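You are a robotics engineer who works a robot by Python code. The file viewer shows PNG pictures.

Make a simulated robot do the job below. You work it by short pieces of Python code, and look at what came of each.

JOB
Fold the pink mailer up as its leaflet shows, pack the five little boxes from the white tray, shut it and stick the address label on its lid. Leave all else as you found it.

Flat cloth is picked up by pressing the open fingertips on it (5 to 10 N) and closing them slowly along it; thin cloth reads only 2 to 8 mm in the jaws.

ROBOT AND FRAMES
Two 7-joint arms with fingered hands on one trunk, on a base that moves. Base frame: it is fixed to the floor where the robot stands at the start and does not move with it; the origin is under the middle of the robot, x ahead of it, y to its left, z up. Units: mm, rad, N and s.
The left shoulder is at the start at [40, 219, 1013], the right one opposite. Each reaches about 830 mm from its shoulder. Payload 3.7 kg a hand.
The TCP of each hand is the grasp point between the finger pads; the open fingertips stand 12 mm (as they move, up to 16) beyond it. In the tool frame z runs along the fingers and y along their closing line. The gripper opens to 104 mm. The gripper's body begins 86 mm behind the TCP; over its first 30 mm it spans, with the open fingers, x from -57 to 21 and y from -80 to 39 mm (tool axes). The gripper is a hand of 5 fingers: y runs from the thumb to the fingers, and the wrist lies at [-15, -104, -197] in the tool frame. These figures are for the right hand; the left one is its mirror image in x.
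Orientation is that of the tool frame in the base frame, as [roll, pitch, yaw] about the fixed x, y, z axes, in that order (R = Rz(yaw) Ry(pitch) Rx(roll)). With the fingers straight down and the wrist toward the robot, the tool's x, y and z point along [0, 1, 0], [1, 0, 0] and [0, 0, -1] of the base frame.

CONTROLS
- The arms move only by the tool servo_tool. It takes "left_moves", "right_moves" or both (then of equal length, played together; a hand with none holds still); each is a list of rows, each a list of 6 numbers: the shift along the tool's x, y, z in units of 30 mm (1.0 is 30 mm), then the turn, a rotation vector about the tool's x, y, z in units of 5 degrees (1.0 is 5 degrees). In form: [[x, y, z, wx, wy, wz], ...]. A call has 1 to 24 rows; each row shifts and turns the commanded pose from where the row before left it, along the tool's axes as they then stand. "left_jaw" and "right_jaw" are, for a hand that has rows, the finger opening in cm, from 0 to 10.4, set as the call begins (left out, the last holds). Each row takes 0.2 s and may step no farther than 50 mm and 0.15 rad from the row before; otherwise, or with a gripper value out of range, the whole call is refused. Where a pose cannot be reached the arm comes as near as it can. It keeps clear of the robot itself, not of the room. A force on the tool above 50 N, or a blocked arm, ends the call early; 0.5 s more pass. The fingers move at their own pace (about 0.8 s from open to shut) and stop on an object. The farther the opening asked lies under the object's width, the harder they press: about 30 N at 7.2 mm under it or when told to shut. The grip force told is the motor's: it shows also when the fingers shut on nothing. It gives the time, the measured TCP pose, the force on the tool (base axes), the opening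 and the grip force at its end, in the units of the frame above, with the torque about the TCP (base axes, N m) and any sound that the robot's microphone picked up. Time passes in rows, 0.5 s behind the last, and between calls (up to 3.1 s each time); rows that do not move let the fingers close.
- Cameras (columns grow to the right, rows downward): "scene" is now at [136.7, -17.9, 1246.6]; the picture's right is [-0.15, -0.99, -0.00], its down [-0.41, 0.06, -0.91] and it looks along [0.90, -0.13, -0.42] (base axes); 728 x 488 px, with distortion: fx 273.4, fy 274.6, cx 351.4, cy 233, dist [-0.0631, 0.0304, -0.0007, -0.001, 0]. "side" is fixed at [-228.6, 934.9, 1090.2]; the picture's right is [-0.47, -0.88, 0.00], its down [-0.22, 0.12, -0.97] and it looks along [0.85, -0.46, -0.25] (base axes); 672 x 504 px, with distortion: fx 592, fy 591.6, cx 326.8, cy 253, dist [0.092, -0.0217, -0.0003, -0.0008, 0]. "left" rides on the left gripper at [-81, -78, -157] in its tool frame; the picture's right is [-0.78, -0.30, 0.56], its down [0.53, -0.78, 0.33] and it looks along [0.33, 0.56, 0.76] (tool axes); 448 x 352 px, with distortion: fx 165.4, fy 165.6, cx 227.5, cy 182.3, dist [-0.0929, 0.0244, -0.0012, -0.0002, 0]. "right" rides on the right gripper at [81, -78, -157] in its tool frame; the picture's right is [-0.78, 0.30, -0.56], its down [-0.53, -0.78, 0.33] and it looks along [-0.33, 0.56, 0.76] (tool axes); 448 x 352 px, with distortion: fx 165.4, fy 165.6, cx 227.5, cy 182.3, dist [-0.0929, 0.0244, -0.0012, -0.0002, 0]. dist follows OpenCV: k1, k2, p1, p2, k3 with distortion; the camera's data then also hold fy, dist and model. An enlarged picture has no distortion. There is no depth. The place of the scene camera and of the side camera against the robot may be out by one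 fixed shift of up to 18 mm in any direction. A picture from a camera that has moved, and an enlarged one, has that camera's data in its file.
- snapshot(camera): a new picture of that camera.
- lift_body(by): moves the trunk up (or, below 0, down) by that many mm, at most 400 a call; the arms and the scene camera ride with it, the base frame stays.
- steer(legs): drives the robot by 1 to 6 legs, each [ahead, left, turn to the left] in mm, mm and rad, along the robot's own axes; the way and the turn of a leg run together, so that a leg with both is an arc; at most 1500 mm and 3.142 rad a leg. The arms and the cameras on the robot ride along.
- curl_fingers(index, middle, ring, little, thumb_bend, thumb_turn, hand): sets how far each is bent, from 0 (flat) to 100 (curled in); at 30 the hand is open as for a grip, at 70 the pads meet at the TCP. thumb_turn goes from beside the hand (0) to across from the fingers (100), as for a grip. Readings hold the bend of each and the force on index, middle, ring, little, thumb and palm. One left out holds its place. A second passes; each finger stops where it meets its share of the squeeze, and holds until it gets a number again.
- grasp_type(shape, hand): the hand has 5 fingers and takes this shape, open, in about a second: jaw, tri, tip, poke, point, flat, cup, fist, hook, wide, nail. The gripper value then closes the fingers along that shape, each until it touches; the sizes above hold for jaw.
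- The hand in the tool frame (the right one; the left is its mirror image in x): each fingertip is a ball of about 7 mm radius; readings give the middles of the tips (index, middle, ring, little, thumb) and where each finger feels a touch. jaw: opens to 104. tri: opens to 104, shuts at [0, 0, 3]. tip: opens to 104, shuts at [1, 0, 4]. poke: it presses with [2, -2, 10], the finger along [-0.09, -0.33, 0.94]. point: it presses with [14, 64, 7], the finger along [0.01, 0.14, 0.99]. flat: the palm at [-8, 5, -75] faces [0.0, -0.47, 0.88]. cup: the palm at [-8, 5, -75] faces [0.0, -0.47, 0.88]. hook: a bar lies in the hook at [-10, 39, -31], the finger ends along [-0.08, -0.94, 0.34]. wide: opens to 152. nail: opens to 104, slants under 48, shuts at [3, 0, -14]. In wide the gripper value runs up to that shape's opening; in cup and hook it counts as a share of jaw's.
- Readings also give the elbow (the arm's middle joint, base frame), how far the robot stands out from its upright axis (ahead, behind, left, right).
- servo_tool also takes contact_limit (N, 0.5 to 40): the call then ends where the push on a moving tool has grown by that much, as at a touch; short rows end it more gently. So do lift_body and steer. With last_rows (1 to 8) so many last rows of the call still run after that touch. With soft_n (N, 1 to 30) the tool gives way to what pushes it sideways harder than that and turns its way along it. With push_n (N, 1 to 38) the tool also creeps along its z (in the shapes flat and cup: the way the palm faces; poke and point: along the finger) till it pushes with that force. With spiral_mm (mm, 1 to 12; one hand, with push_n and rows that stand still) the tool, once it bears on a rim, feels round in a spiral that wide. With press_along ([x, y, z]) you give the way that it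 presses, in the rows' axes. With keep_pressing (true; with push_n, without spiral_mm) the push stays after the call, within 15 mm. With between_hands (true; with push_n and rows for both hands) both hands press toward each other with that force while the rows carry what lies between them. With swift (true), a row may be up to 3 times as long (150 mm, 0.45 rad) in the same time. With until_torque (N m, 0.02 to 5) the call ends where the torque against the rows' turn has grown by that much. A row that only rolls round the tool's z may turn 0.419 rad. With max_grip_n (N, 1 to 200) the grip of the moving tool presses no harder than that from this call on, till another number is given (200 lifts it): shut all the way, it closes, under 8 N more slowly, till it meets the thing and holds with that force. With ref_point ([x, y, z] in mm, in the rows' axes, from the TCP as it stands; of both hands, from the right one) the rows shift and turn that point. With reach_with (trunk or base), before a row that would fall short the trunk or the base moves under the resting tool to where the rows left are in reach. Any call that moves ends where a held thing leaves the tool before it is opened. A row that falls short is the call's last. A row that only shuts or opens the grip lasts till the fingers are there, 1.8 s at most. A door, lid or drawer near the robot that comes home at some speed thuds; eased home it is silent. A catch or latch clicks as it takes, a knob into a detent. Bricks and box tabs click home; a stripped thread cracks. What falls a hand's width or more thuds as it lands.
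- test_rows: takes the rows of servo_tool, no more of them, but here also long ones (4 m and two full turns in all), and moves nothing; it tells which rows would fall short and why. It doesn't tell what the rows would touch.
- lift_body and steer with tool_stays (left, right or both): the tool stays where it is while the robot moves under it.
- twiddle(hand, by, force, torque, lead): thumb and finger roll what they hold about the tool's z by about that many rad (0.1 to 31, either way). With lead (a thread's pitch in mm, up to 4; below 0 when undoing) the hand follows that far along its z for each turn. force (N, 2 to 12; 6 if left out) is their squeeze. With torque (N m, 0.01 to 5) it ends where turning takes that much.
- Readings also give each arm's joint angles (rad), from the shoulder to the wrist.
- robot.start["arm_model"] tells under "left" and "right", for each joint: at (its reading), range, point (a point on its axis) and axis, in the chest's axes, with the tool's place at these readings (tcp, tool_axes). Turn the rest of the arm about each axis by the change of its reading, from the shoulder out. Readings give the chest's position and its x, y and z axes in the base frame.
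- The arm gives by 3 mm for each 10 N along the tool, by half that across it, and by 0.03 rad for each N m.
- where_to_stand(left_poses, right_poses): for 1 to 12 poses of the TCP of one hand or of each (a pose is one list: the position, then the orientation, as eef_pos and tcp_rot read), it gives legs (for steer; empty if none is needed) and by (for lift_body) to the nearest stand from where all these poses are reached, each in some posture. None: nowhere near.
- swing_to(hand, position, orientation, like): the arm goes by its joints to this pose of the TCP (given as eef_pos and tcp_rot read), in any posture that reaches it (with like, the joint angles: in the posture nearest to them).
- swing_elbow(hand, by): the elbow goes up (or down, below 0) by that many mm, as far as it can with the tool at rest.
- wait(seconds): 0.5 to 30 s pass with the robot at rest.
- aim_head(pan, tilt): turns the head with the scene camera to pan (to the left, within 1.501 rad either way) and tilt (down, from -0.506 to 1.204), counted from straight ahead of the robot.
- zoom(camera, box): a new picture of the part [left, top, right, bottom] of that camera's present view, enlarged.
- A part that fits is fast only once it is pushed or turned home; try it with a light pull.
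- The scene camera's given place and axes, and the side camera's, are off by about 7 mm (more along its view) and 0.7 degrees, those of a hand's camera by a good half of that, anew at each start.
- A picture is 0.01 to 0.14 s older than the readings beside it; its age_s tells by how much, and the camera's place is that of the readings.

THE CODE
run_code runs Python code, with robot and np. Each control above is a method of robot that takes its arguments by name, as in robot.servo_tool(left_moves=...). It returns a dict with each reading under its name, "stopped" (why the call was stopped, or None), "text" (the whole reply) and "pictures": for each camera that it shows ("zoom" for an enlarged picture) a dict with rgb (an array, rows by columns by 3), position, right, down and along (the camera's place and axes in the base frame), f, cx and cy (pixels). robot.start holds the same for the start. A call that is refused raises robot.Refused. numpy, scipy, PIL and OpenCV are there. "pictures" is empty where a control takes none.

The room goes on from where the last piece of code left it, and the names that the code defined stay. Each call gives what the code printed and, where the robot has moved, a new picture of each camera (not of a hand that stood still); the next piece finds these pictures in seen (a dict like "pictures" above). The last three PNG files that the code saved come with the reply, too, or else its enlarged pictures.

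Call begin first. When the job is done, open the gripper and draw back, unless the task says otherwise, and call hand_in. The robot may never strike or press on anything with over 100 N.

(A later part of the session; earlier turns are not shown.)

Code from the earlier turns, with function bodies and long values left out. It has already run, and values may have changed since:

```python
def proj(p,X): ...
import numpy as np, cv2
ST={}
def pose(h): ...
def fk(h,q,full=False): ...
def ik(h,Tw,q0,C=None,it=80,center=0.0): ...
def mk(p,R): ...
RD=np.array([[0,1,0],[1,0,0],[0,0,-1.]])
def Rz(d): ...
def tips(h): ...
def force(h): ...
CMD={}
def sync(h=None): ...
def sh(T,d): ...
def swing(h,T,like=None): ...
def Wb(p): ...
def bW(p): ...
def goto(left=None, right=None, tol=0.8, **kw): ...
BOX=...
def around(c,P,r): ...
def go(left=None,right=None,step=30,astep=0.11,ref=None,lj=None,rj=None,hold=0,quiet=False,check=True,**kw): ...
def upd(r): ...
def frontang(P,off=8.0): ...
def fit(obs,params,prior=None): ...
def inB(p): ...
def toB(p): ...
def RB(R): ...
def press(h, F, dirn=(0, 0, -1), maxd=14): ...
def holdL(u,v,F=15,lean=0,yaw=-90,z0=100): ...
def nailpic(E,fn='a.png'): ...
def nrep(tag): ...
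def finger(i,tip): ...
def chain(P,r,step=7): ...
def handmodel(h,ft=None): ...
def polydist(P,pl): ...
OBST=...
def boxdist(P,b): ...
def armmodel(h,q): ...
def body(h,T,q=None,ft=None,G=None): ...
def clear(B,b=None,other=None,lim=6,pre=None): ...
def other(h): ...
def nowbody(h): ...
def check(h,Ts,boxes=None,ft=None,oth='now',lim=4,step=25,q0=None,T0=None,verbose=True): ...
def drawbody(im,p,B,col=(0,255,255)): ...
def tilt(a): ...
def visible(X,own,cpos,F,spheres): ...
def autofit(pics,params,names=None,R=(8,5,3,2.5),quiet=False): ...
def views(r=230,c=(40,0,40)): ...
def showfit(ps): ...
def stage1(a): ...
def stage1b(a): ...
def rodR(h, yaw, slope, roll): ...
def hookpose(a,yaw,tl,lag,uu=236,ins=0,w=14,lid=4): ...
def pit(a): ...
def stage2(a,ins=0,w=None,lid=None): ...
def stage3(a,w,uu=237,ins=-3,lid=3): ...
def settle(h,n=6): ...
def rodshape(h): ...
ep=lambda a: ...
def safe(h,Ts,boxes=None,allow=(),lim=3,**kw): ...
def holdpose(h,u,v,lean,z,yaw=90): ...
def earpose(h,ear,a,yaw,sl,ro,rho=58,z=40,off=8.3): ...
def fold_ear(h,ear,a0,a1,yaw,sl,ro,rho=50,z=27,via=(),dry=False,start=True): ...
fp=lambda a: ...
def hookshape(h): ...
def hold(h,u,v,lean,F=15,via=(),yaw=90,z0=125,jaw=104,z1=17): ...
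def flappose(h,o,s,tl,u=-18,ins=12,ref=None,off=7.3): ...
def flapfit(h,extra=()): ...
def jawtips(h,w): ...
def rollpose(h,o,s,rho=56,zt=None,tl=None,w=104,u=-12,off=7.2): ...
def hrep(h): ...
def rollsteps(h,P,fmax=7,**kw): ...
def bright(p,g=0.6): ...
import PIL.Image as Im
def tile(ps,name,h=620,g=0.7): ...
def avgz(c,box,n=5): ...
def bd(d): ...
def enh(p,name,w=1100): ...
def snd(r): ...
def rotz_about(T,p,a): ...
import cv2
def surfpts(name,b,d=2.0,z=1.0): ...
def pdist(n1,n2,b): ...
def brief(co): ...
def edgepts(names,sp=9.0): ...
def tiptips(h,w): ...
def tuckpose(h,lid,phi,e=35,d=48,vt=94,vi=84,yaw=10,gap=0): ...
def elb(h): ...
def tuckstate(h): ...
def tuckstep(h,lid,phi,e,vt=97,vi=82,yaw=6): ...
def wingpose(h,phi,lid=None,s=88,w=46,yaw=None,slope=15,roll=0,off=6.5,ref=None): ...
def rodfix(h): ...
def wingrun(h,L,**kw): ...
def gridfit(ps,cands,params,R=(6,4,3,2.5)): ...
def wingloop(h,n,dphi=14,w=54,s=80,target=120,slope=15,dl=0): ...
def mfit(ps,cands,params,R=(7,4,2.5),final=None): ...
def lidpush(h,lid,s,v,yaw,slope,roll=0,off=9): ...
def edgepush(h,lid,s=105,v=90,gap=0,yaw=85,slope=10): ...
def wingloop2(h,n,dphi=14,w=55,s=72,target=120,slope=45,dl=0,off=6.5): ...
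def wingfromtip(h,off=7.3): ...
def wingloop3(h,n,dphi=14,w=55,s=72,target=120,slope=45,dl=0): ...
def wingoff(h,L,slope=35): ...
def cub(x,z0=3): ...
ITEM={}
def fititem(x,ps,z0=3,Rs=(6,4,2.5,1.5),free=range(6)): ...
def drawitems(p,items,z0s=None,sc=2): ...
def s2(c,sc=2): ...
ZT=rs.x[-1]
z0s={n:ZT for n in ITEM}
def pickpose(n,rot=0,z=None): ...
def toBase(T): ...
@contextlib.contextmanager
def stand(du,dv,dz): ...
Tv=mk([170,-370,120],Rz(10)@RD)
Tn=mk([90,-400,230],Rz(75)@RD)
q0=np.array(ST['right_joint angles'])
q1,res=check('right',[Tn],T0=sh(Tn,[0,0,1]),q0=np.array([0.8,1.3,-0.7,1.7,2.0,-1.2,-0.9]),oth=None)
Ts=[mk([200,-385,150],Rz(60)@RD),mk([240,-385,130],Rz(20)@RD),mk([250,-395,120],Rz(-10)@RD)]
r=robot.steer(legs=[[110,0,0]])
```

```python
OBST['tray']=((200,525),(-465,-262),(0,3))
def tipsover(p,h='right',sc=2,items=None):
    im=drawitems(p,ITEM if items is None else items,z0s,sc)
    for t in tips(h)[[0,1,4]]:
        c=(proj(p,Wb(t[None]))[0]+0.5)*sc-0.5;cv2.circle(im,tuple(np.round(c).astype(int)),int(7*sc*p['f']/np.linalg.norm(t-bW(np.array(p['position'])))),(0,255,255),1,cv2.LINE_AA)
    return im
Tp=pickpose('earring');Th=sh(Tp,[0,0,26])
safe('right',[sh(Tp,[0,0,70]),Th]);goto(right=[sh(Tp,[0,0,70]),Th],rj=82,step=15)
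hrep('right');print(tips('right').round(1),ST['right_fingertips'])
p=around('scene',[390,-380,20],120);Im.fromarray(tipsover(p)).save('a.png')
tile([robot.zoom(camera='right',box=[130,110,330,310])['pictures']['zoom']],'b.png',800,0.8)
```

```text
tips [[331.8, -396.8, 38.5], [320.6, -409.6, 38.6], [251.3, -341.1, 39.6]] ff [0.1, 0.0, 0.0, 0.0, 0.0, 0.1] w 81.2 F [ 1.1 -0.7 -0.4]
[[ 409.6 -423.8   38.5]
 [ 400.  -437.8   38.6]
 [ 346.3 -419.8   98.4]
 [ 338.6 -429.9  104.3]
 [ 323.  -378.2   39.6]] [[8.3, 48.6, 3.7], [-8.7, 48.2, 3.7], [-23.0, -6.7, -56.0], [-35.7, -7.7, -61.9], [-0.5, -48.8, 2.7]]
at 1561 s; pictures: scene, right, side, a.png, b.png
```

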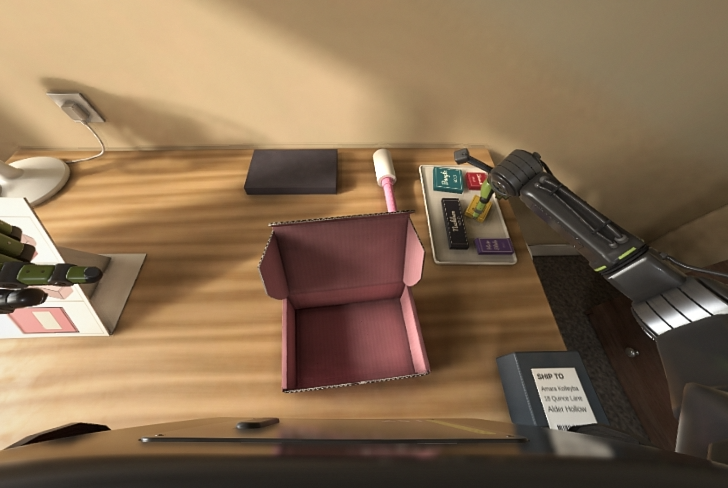

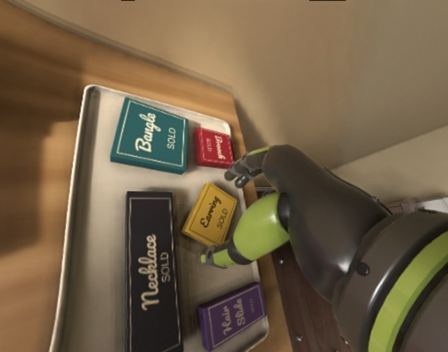

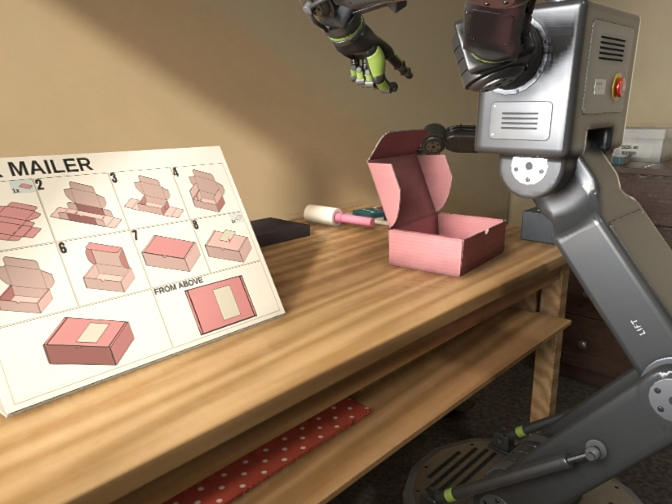

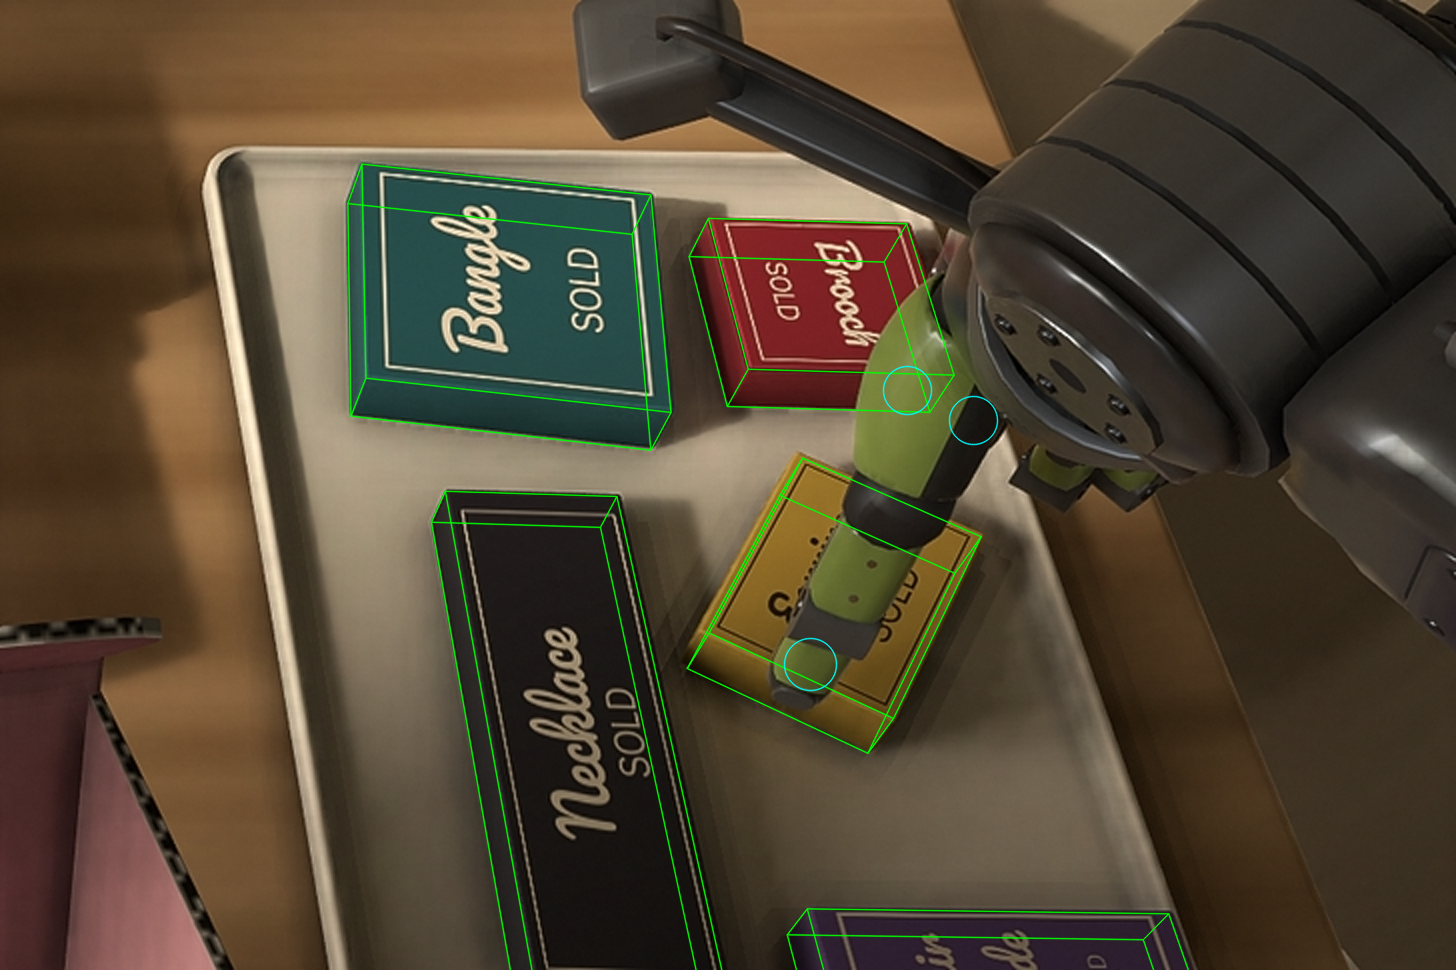

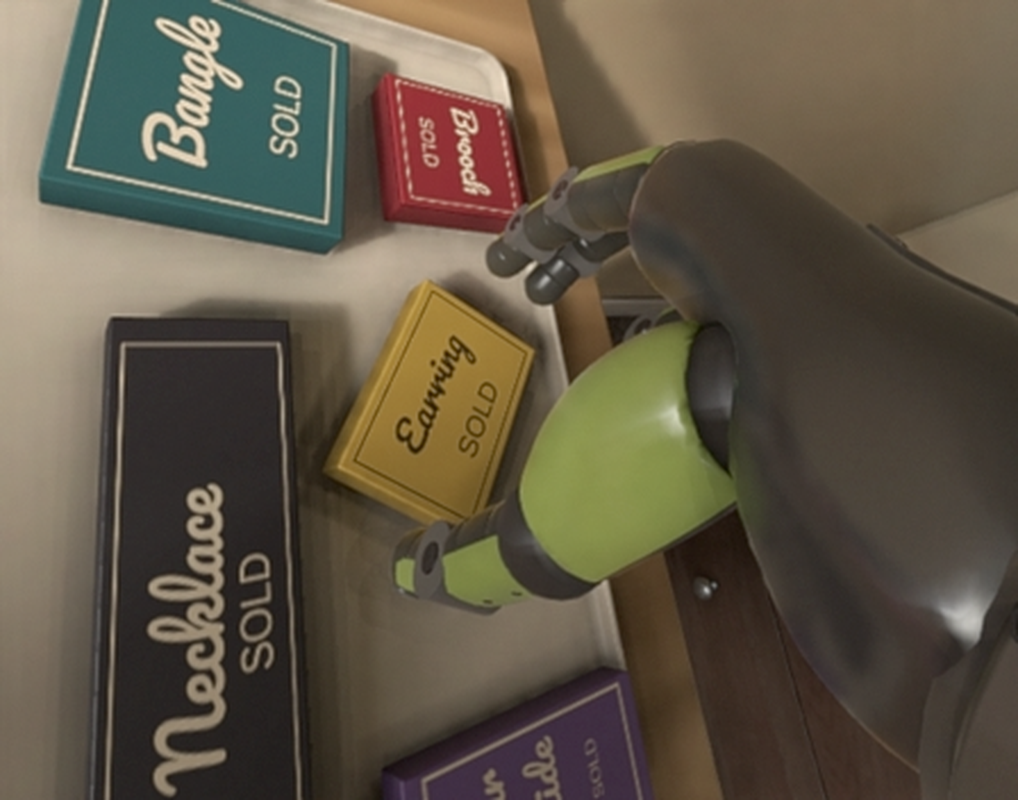

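```python
def grab(n,Tp,gn=8,feel=True):
    h='right'
    goto(right=sh(Tp,[0,0,4]),step=5)
    print('low',tips(h)[[0,1,4],2].round(1),ST['right_finger forces'])
    if max(ST['right_finger forces'])>1.0: print('touching already');return False
    if feel:
        for i in range(8):
            go(right=sh(CMD[h],[0,0,-1.2]),quiet=True)
            if max(ST['right_finger forces'])>0.6: break
        print('felt',tips(h)[[0,1,4],2].round(1),ST['right_finger forces'])
        go(right=sh(CMD[h],[0,0,2.5]),quiet=True)
    else: goto(right=Tp,step=3)
    print('at',tips(h)[[0,1,4],2].round(1),ST['right_finger forces'])
    r=go(right=CMD[h],rj=0,hold=7,max_grip_n=gn,quiet=True);print('w',ST['right_width'],ST['right_finger forces'],tips(h)[[0,1,4]].round(1).tolist(),force(h).round(1))
    x=ITEM[n];Mi=mk([x[0],x[1],ZT],Rz(x[2]));HELD[n]=np.linalg.inv(pose(h))@Mi
    r=go(right=[sh(CMD[h],[0,0,12]),sh(CMD[h],[0,0,70])],step=8,hold=2,quiet=True);print(r['stopped'],'w',ST['right_width'],ST['right_finger forces'],force(h).round(1))
    return True
HELD={}
def heldx(n):
    M=pose('right')@HELD[n];x=ITEM[n];return np.array([M[0,3],M[1,3],np.degrees(np.arctan2(M[1,0],M[0,0])),x[3],x[4],M[2,3]+x[5]-ZT]),M[2,3]
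def showheld(n,name='a.png'):
    x,z=heldx(n);p=around('scene',[x[0],x[1],z],100);q=robot.zoom(camera='right',box=[140,120,320,300])['pictures']['zoom']
    tile([drawitems(p,{n:x},{n:z}),q],name,650,0.85)
grab('earring',Tp);showheld('earring')
```

```text
low [16.2 16.2 17.6] [0.0, 0.1, 0.0, 0.1, 0.0, 0.0]
felt [13.1 13.  13.8] [0.1, 0.9, 0.0, 0.0, 0.0, 0.1]
at [14.4 14.6 15.1] [0.0, 0.0, 0.0, 0.0, 0.1, 0.0]
w 64.8 [3.7, 3.9, 0.0, 0.0, 7.5, 0.0] [[403.0, -418.0, 14.0], [393.0, -433.7, 13.7], [330.1, -381.8, 14.9]] [0.3 0.5 0.9]
None w 64.6 [3.7, 4.0, 0.1, 0.0, 7.5, 0.0] [-0.1  0.3 -0.3]
at 1571 s; pictures: scene, right, side, a.png
```

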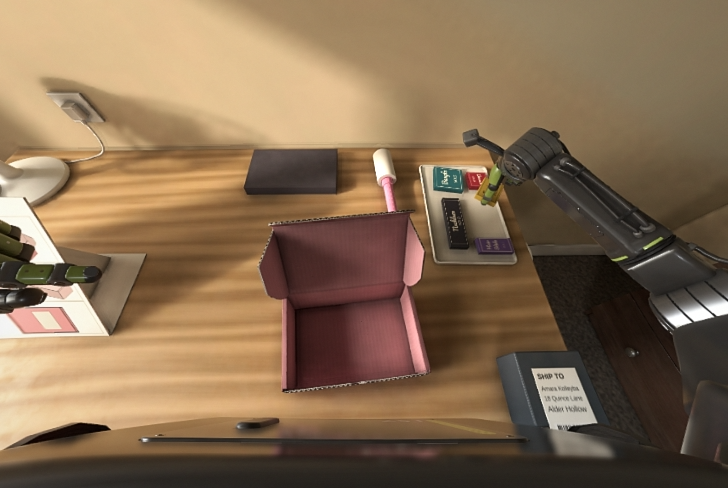

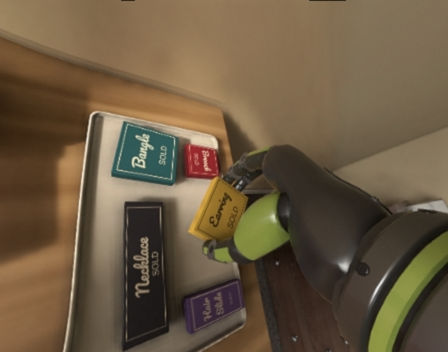

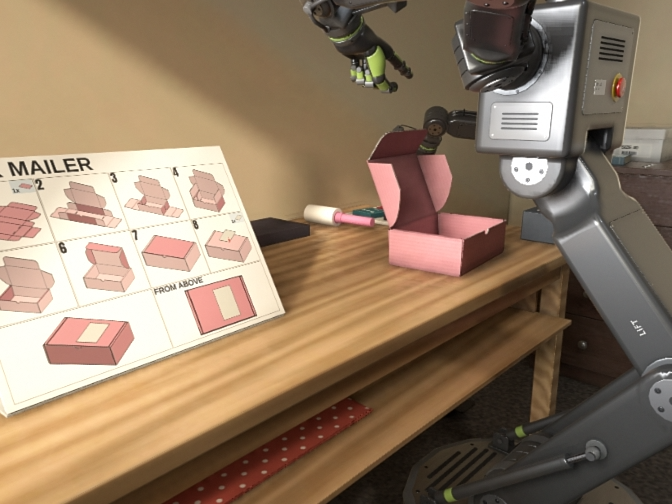

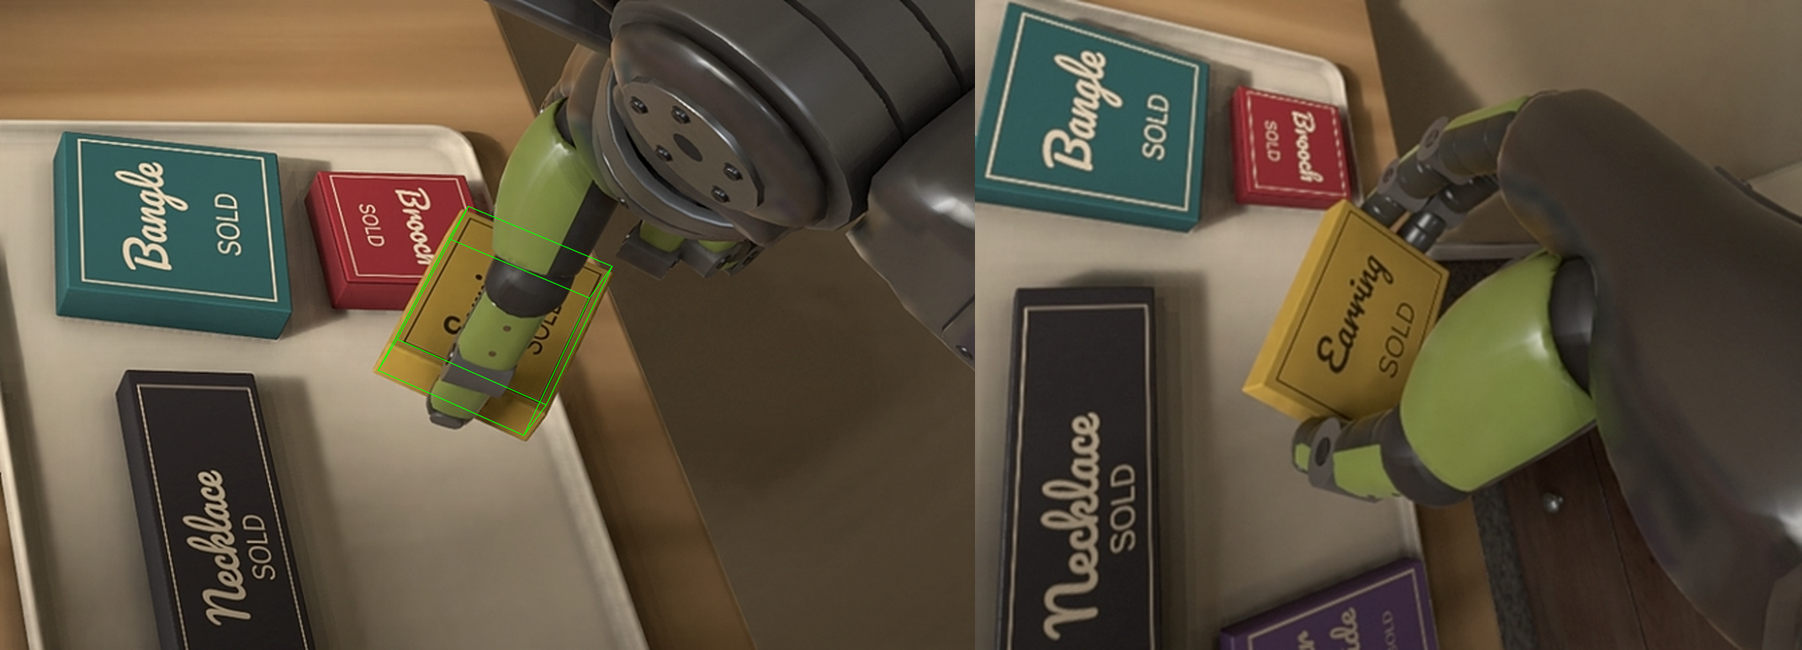

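```python
def drive(du,dv=0):
    r=robot.steer(legs=[[du,dv,0]]);upd(r);sync('left');sync('right');print('drive',r['stopped'],bW(np.array(ST['chest position'])).round(0),ST['robot x, y, heading'],ST['right_width'],snd(r))
def driveto(u,v=-62):
    c=bW(np.array(ST['chest position']));hd=ST['robot x, y, heading'][2]-0.341
    d=Rz(-np.degrees(hd))@np.array([u-c[0],v-c[1],0]);drive(float(d[0]),float(d[1]))
goto(right=mk([350,-395,135],Rz(7)@RD),step=15,astep=0.06)
driveto(-322)
def placepose(n,u,v,zb,rot=0):
    Mi=mk(inB([u,v,zb]),RB(Rz(rot)));return Mi@np.linalg.inv(HELD[n])
Tq=placepose('earring',-3,11,2)
def inpath(Tq):
    z=135-Tq[2,3];up=sh(Tq,[0,0,z]);b=toB(Tq[:3,3])
    return [mk([60,-340,135],Tq[:3,:3]),sh(up,bd([-30-b[0],-175-b[1],0])),sh(up,bd([-22-b[0],-20,0])),sh(up,[0,0,-15])]
Ts=inpath(Tq)+[sh(Tq,[0,0,5])]
q,res=check('right',Ts,lim=14,oth='now')
q,res=check('right',[Tq],ft=[[8.3,46,3.7],[-8.7,46,3.7],[-23,-6.7,-56],[-35.7,-7.7,-62],[0,-46,3]],lim=14,q0=q,T0=Ts[-1])
```

```text
drive None [-324.  -61.  411.] [435.5, -25.0, 0.341] 64.2 []
0 q [ 0.54  1.39 -0.81  2.36  0.77 -1.07  0.94] margin 0.15  {}
1 q [ 0.86  1.1  -1.18  2.48  0.6  -1.41  1.21] margin 0.03 IKERR 12 {}
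2 q [ 1.28  0.41 -1.66  2.36  0.6  -1.76  1.76] margin 0.03 IKERR 12 {'middle/wR': 12.8}
3 q [ 1.27  0.35 -1.68  2.24  0.58 -1.71  1.73] margin 0.21  {}
4 q [ 1.11  0.35 -1.85  2.07  0.33 -1.53  1.77] margin 0.3  {'index/base': 7.2, 'middle/base': 7.3, 'thumb/base': 7.3, 'index/table': 9.2, 'middle/table': 9.3, 'thumb/table': 9.3}
0 q [ 1.1   0.35 -1.86  2.06  0.32 -1.52  1.78] margin 0.45  {'index/base': 2.9, 'middle/base': 2.8, 'thumb/base': 3.0, 'thumb/front': 11.5, 'index/table': 4.9, 'middle/table': 4.8, 'thumb/table': 5.0}
at 1576 s; pictures: scene, right, left, side
```

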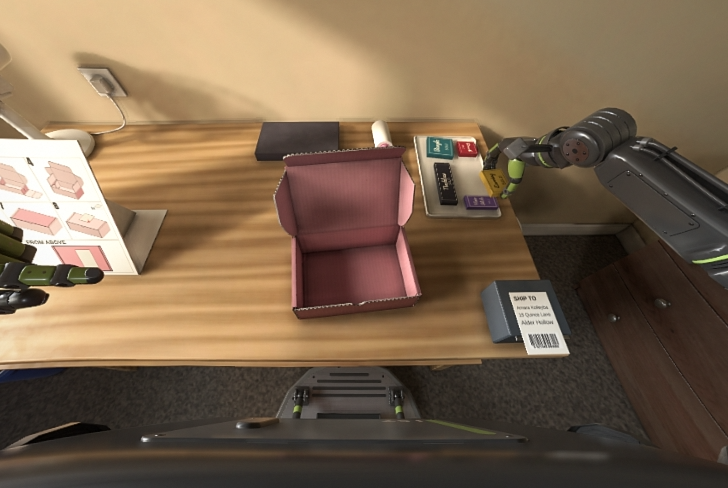

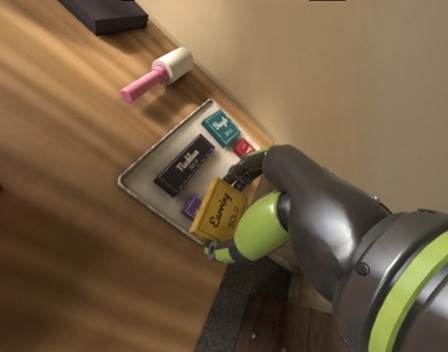

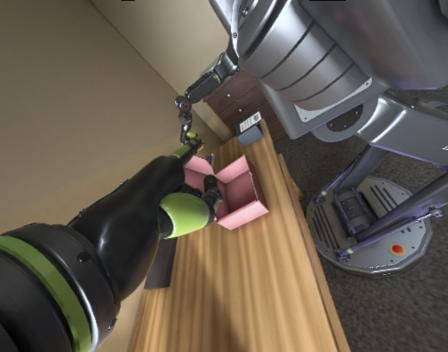

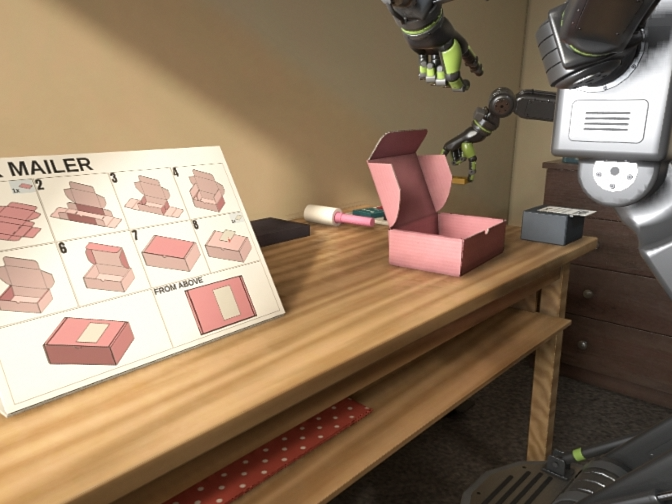

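```python
driveto(-388)
def inpath(Tq,zc=120):
    z=zc-Tq[2,3];up=sh(Tq,[0,0,z]);b=toB(Tq[:3,3])
    return [mk([60,-340,zc],Tq[:3,:3]),sh(up,bd([-32-b[0],-185-b[1],0])),sh(up,bd([-32-b[0],min(-45-b[1],0),0])),sh(up,bd([-12,0,0]))]
ps=views(c=(60,0,110),r=220);autofit(ps,['u','v','yaw','lid','wL','wR','back','front','tuck'],R=(5,3,2.5))
Tq=placepose('earring',-2,11,2)
Ts=inpath(Tq)
q,res=check('right',Ts+[sh(Tq,[0,0,70]),sh(Tq,[0,0,5])],lim=14)
safe('right',Ts,lim=8)
goto(right=Ts,step=18);print(ST['right_joint angles'],ST['right_width'])
showheld('earring')
```

```text
drive None [-389.  -62.  412.] [379.0, -46.4, 0.342] 65.2 []
fit {'u': 32.4, 'v': -69.3, 'yaw': 6.9, 'lid': -19.1, 'wL': 76.0, 'wR': 84.0, 'back': 85.2, 'front': 88.7, 'tuck': 55.7} n 1041 med 0.53
0 q [ 0.64  1.18 -0.83  2.12  0.79 -1.12  0.78] margin 0.4  {}
1 q [ 0.65  0.99 -0.9   2.3   0.6  -1.39  0.98] margin 0.22  {}
2 q [ 0.76  0.5  -1.1   2.24  0.36 -1.75  1.13] margin 0.21  {}
3 q [ 0.81  0.3  -1.16  2.09  0.31 -1.79  1.16] margin 0.22  {}
4 q [ 0.77  0.32 -1.19  2.    0.26 -1.68  1.15] margin 0.27  {}
5 q [ 0.68  0.33 -1.26  1.89  0.16 -1.5   1.18] margin 0.39  {'index/base': 7.2, 'middle/base': 7.3, 'thumb/base': 8.6, 'index/table': 9.2, 'middle/table': 9.3, 'thumb/table': 10.6}
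[0.796, 0.3, -1.143, 2.101, 0.307, -1.799, 1.147] 64.0
at 1585 s; pictures: scene, right, left, side, a.png
```

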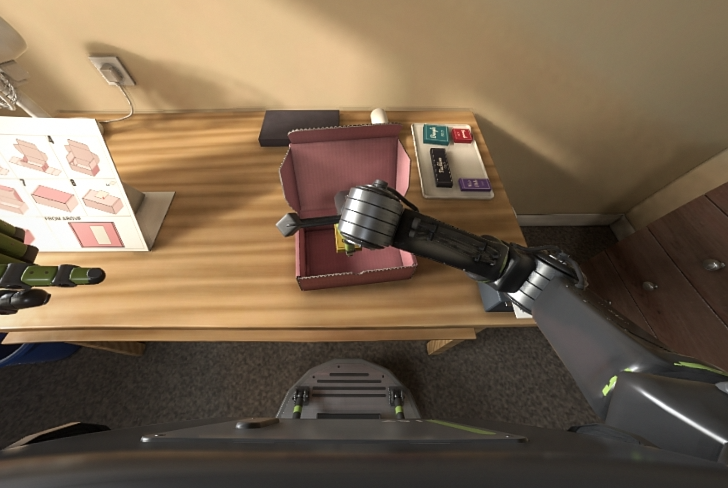

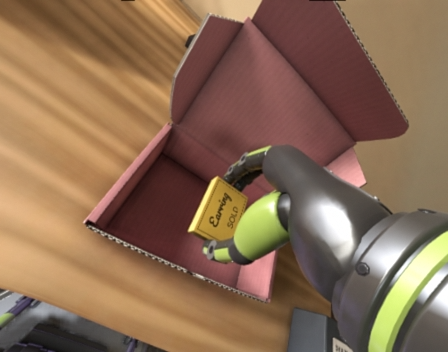

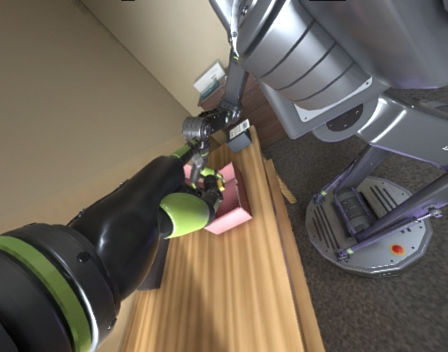

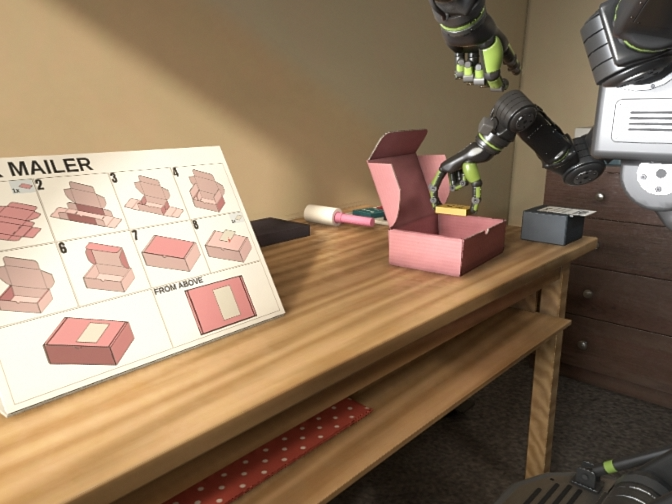

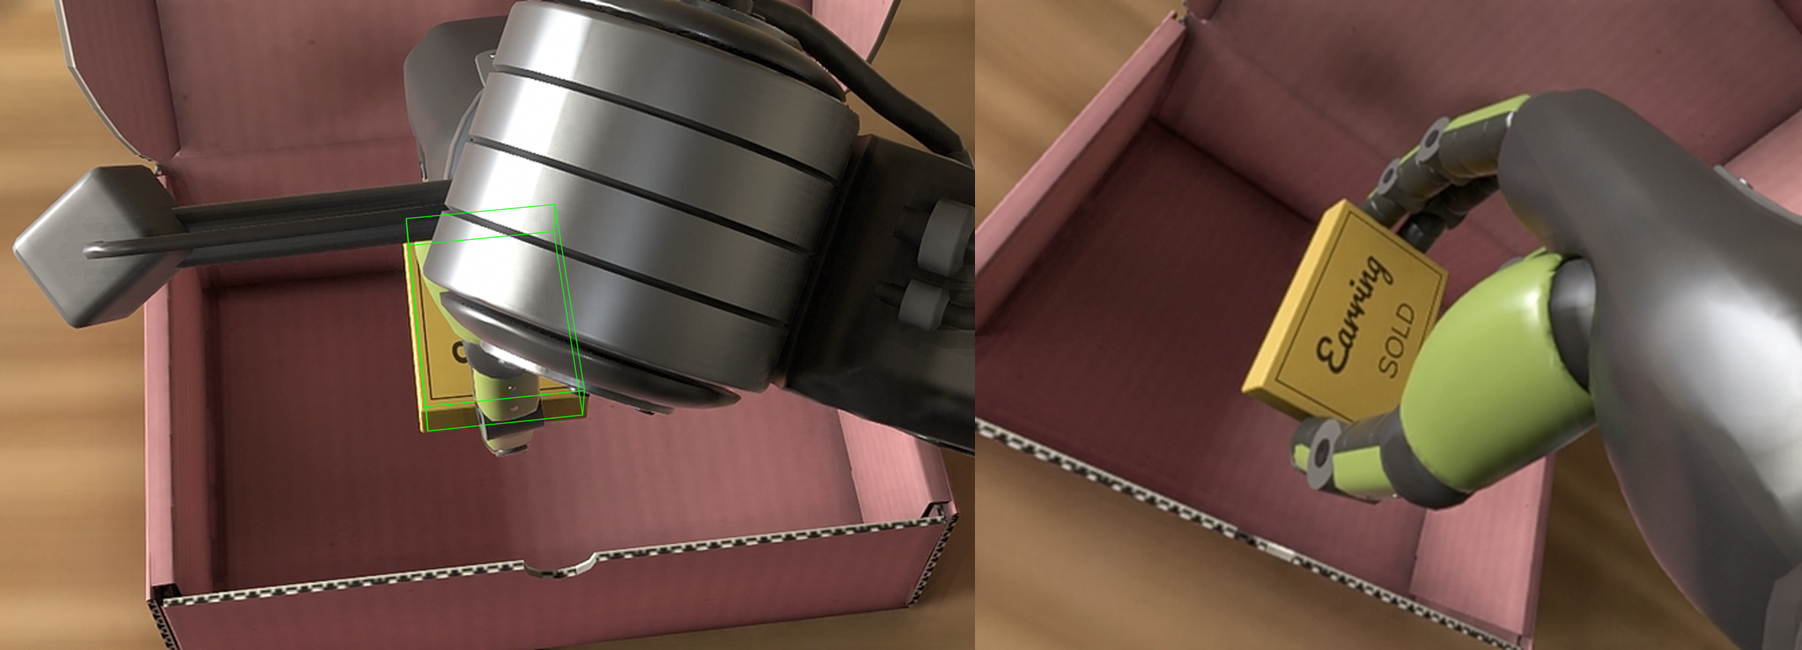

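```python
ITEM['earring'][4]=49
def armclear(h,T,q=None):
    q,res=check(h,[T],lim=-99,verbose=False)
    return {'/'.join(k):v for k,v in clear(body(h,T,q),BOX,lim=90).items() if k[0] in('elbow','upper','fore') and k[1] in('disp','table','leaf','leaftop')}
print(elb('right'),armclear('right',Tq))
PLACED={};ZP={}
def putdown(n,Tq,zb,opening):
    goto(right=[sh(Tq,[0,0,75]),sh(Tq,[0,0,6])],step=10)
    f0=force('right')[2]
    for i in range(12):
        z0_=pose('right')[2,3];go(right=sh(CMD['right'],[0,0,-1.2]),quiet=True,hold=1)
        zbot=heldx(n)[1];fz=ST['right_mean force'][2] if 'right_mean force' in ST else force('right')[2]
        if zbot<zb+0.6 or CMD['right'][2,3]<Tq[2,3]-2.5: break
    print('down',round(zbot,1),ST['right_finger forces'],force('right').round(1),elb('right'))
    x,z=heldx(n);x[5]+=zb-z;PLACED[n]=x;ZP[n]=zb
    r=go(right=CMD['right'],rj=opening,hold=4,quiet=True);print('open',ST['right_width'],ST['right_finger forces'],snd(r))
    sync('right');z=120-CMD['right'][2,3]
    r=go(right=[sh(CMD['right'],[0,0,15]),sh(CMD['right'],[0,0,70]),sh(CMD['right'],bd([-12,0,z]))],step=10,quiet=True);print(r['stopped'],snd(r))
def outpath():
    T=CMD['right'];b=toB(T[:3,3])
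    Ts=[sh(T,bd([-32-b[0],min(-45-b[1],0),0])),sh(T,bd([-32-b[0],-185-b[1],0])),mk([60,-340,120],T[:3,:3]),mk([150,-390,120],T[:3,:3])]
    safe('right',Ts,lim=5);goto(right=Ts,step=20)
if min(list(armclear('right',Tq).values())+[99])>15:
    putdown('earring',Tq,2,77);outpath()
    p=around('scene',inB([0,0,20]),125);Im.fromarray(drawitems(p,PLACED,ZP,1.5)).save('a.png')
```

```text
[-122. -356.  201.] {}
down 3.0 [3.7, 4.0, 0.1, 0.1, 8.2, 0.0] [ 0.  -0.8  3.4] [-151. -369.  178.]
open 77.2 [0.1, 0.0, 0.1, 0.0, 0.1, 0.1] []
None []
at 1605 s; pictures: scene, right, side, a.png
```

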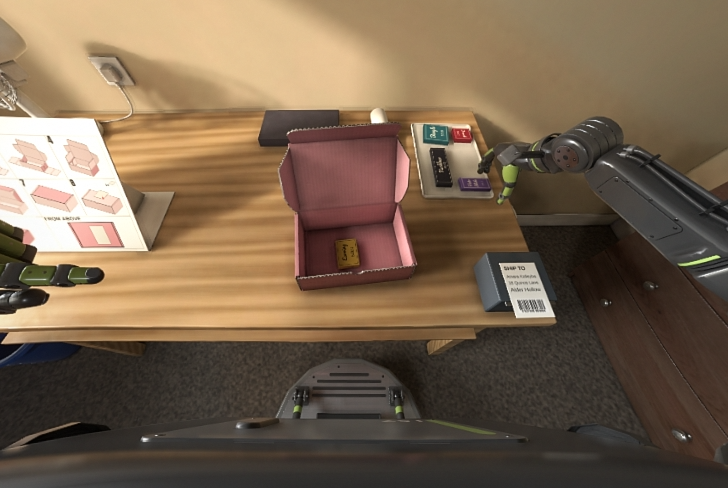

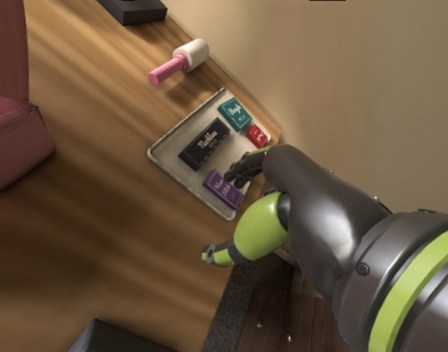

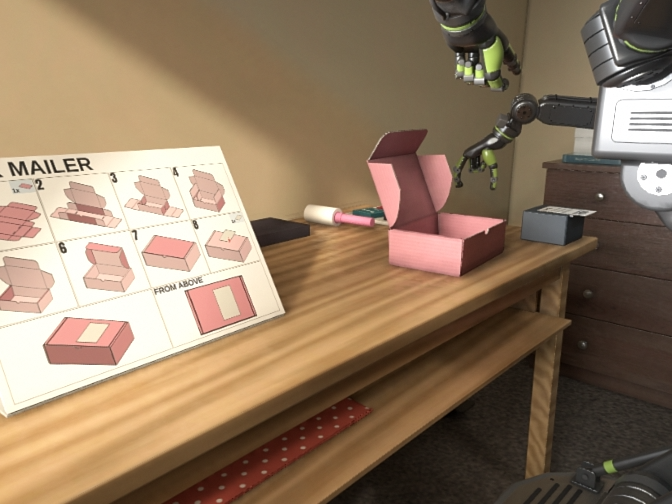

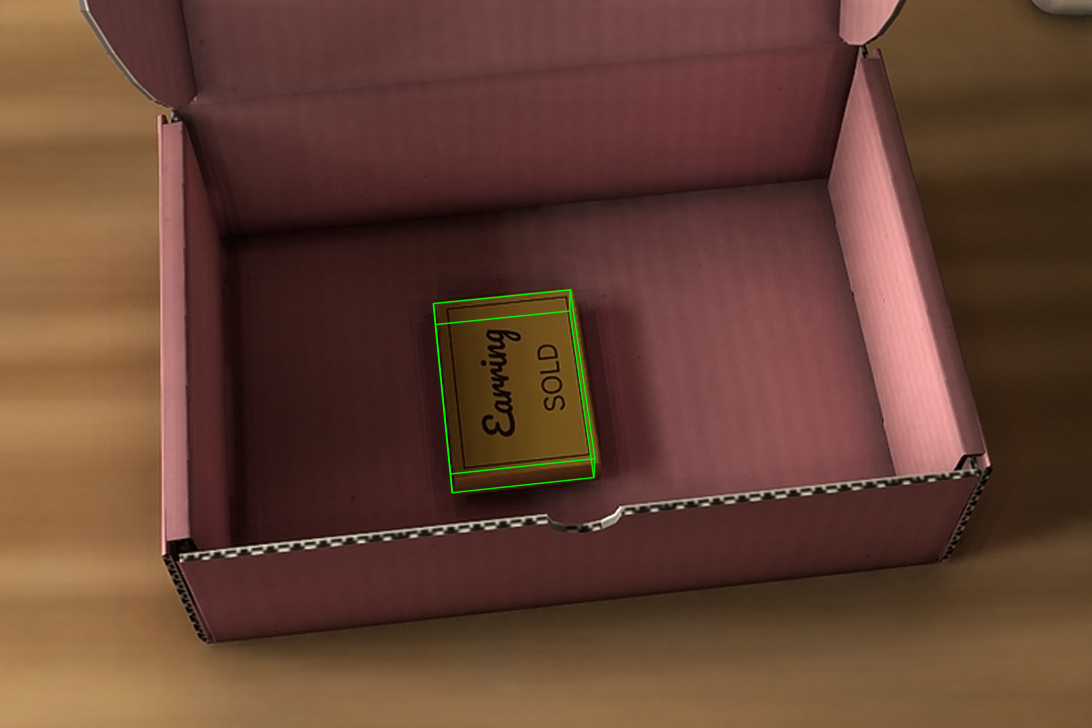

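```python
del z0s['earring'];ITEM0=dict(ITEM)
def fetch(n,rot=0,opening=None,Tp=None):
    if Tp is None: Tp=pickpose(n,rot)
    Ts=[sh(Tp,[0,0,80]),sh(Tp,[0,0,26])];safe('right',Ts);goto(right=Ts,rj=opening,step=15)
    print(ST['right_joint angles'],ST['right_width'])
    return Tp
driveto(-188)
Tp=fetch('brooch',opening=70)
ok=grab('brooch',Tp);showheld('brooch')
```

```text
drive None [-188.  -61.  412.] [563.6, 20.3, 0.34] 77.2 []
[0.911, 0.665, -0.831, 1.005, 0.852, -0.894, 0.239] 69.8
low [16.  16.  18.1] [0.0, 0.0, 0.0, 0.0, 0.1, 0.1]
felt [11.3 11.3 13.2] [0.0, 1.0, 0.1, 0.0, 0.1, 0.0]
at [13.9 14.6 16. ] [0.1, 0.1, 0.0, 0.0, 0.0, 0.1]
w 49.1 [4.4, 3.9, 0.0, 0.0, 8.2, 0.0] [[491.2, -415.9, 14.1], [491.4, -435.0, 13.9], [426.7, -424.5, 15.6]] [ 0.3 -0.1 -0.2]
None w 48.8 [4.1, 3.7, 0.0, 0.1, 7.9, 0.0] [-0.1  0.1 -0.6]
at 1622 s; pictures: scene, right, left, side, a.png
```

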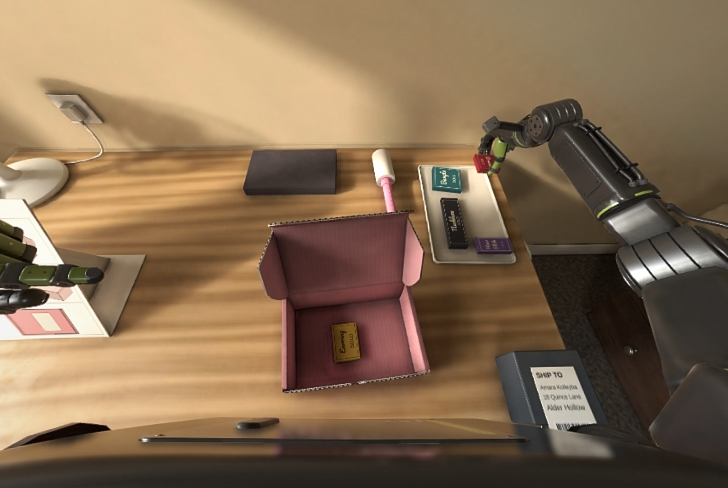

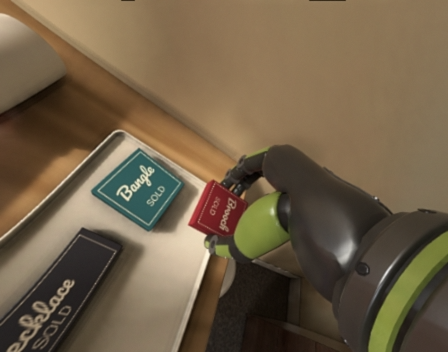

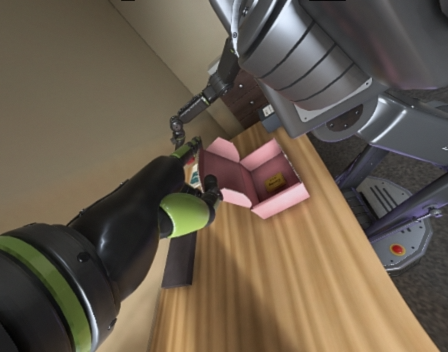

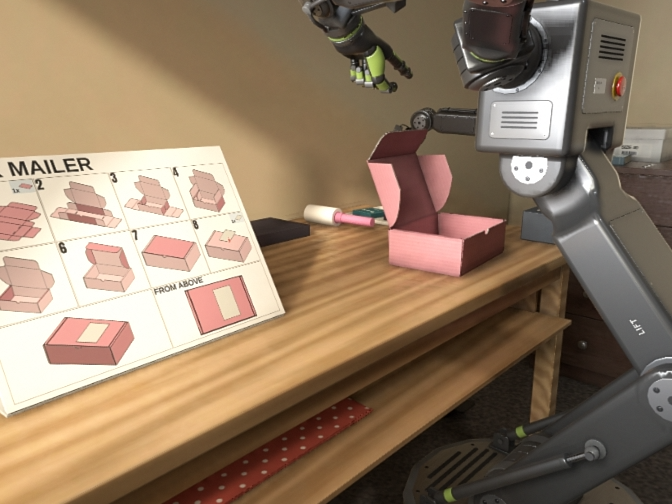

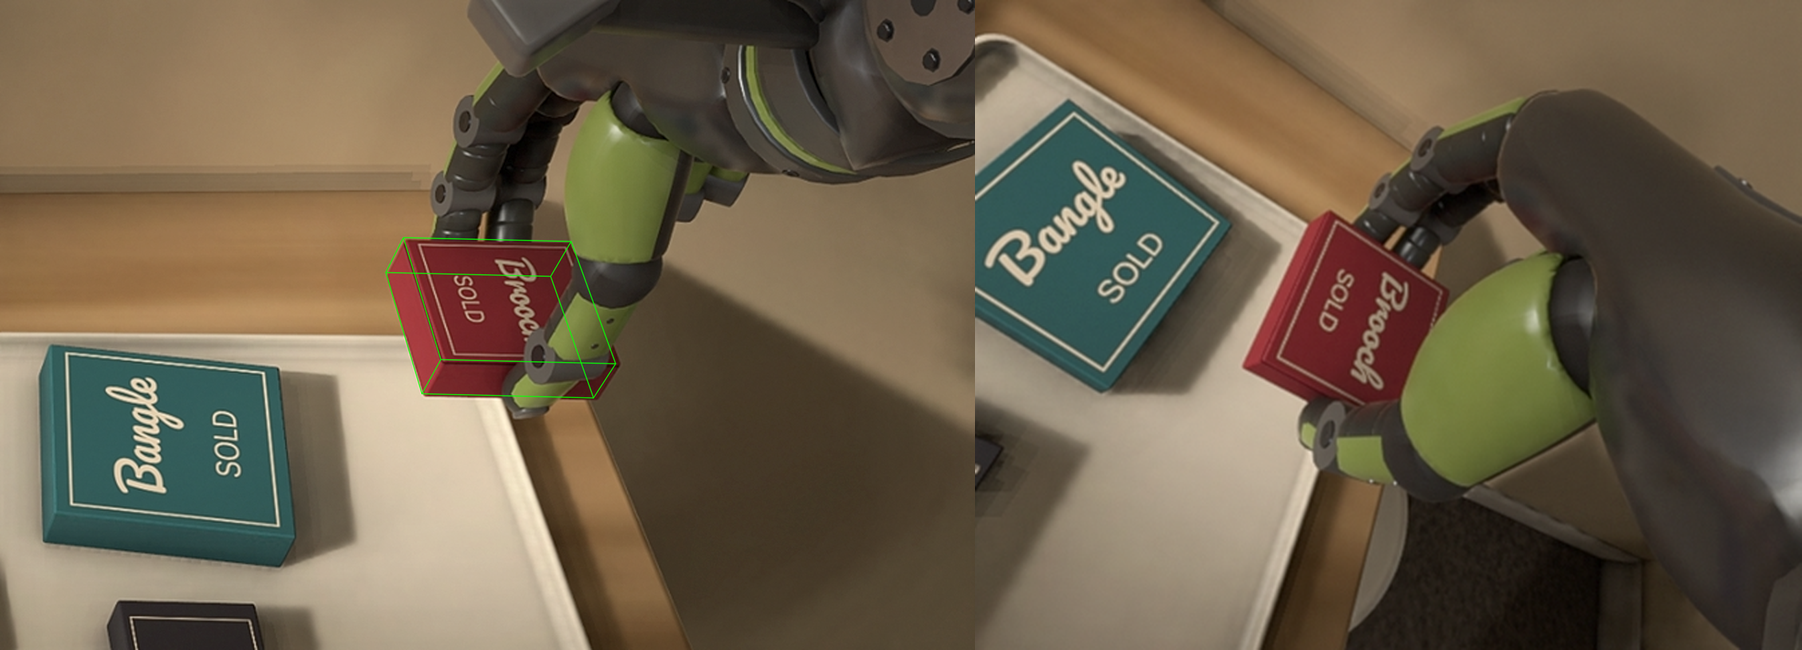

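```python
def elbowup(zmin=245):
    z=elb('right')[2]
    if z<zmin-10:
        r=robot.swing_elbow(hand='right',by=float(zmin-z));upd(r);sync('right');print('elbow',z,'->',elb('right'),r['stopped'])
def deliver(n,u,v,zb,opening,rot=0,first=True):
    if first:
        goto(right=mk([350,-395,125],Rz(7)@RD),step=15,astep=0.06);driveto(-388)
    ps=views(c=(60,0,110),r=220);autofit(ps,['u','v','yaw','lid','wL','wR','back','front'],R=(5,3,2.5))
    Tq=placepose(n,u,v,zb,rot);Ts=inpath(Tq)
    safe('right',Ts+[sh(Tq,[0,0,75])],lim=6)
    w=opening/2+7.2
    q,res=check('right',Ts+[sh(Tq,[0,0,75]),Tq],ft=[[8.3,w,3.7],[-8.7,w,3.7],[-23,-6.7,-56],[-35.7,-7.7,-62],[0,-w,3]],lim=8,verbose=False)
    print([{'/'.join(k):v for k,v in x.items() if k[1] not in('base','table')} for x in res])
    goto(right=Ts[:2],step=18);elbowup();goto(right=Ts[2:],step=15);elbowup()
    return Tq
Tq=deliver('brooch',-2,67,2,64);showheld('brooch')
```

```text
drive None [-385.  -64.  411.] [378.3, -44.6, 0.341] 48.8 []
fit {'u': 32.3, 'v': -69.3, 'yaw': 6.9, 'lid': -19.0, 'wL': 75.8, 'wR': 83.9, 'back': 85.2, 'front': 88.8} n 1039 med 0.54
[{}, {}, {}, {}, {}, {}]
elbow 199.0 -> [ -80. -319.  242.] None
at 1637 s; pictures: scene, right, left, side, a.png
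```

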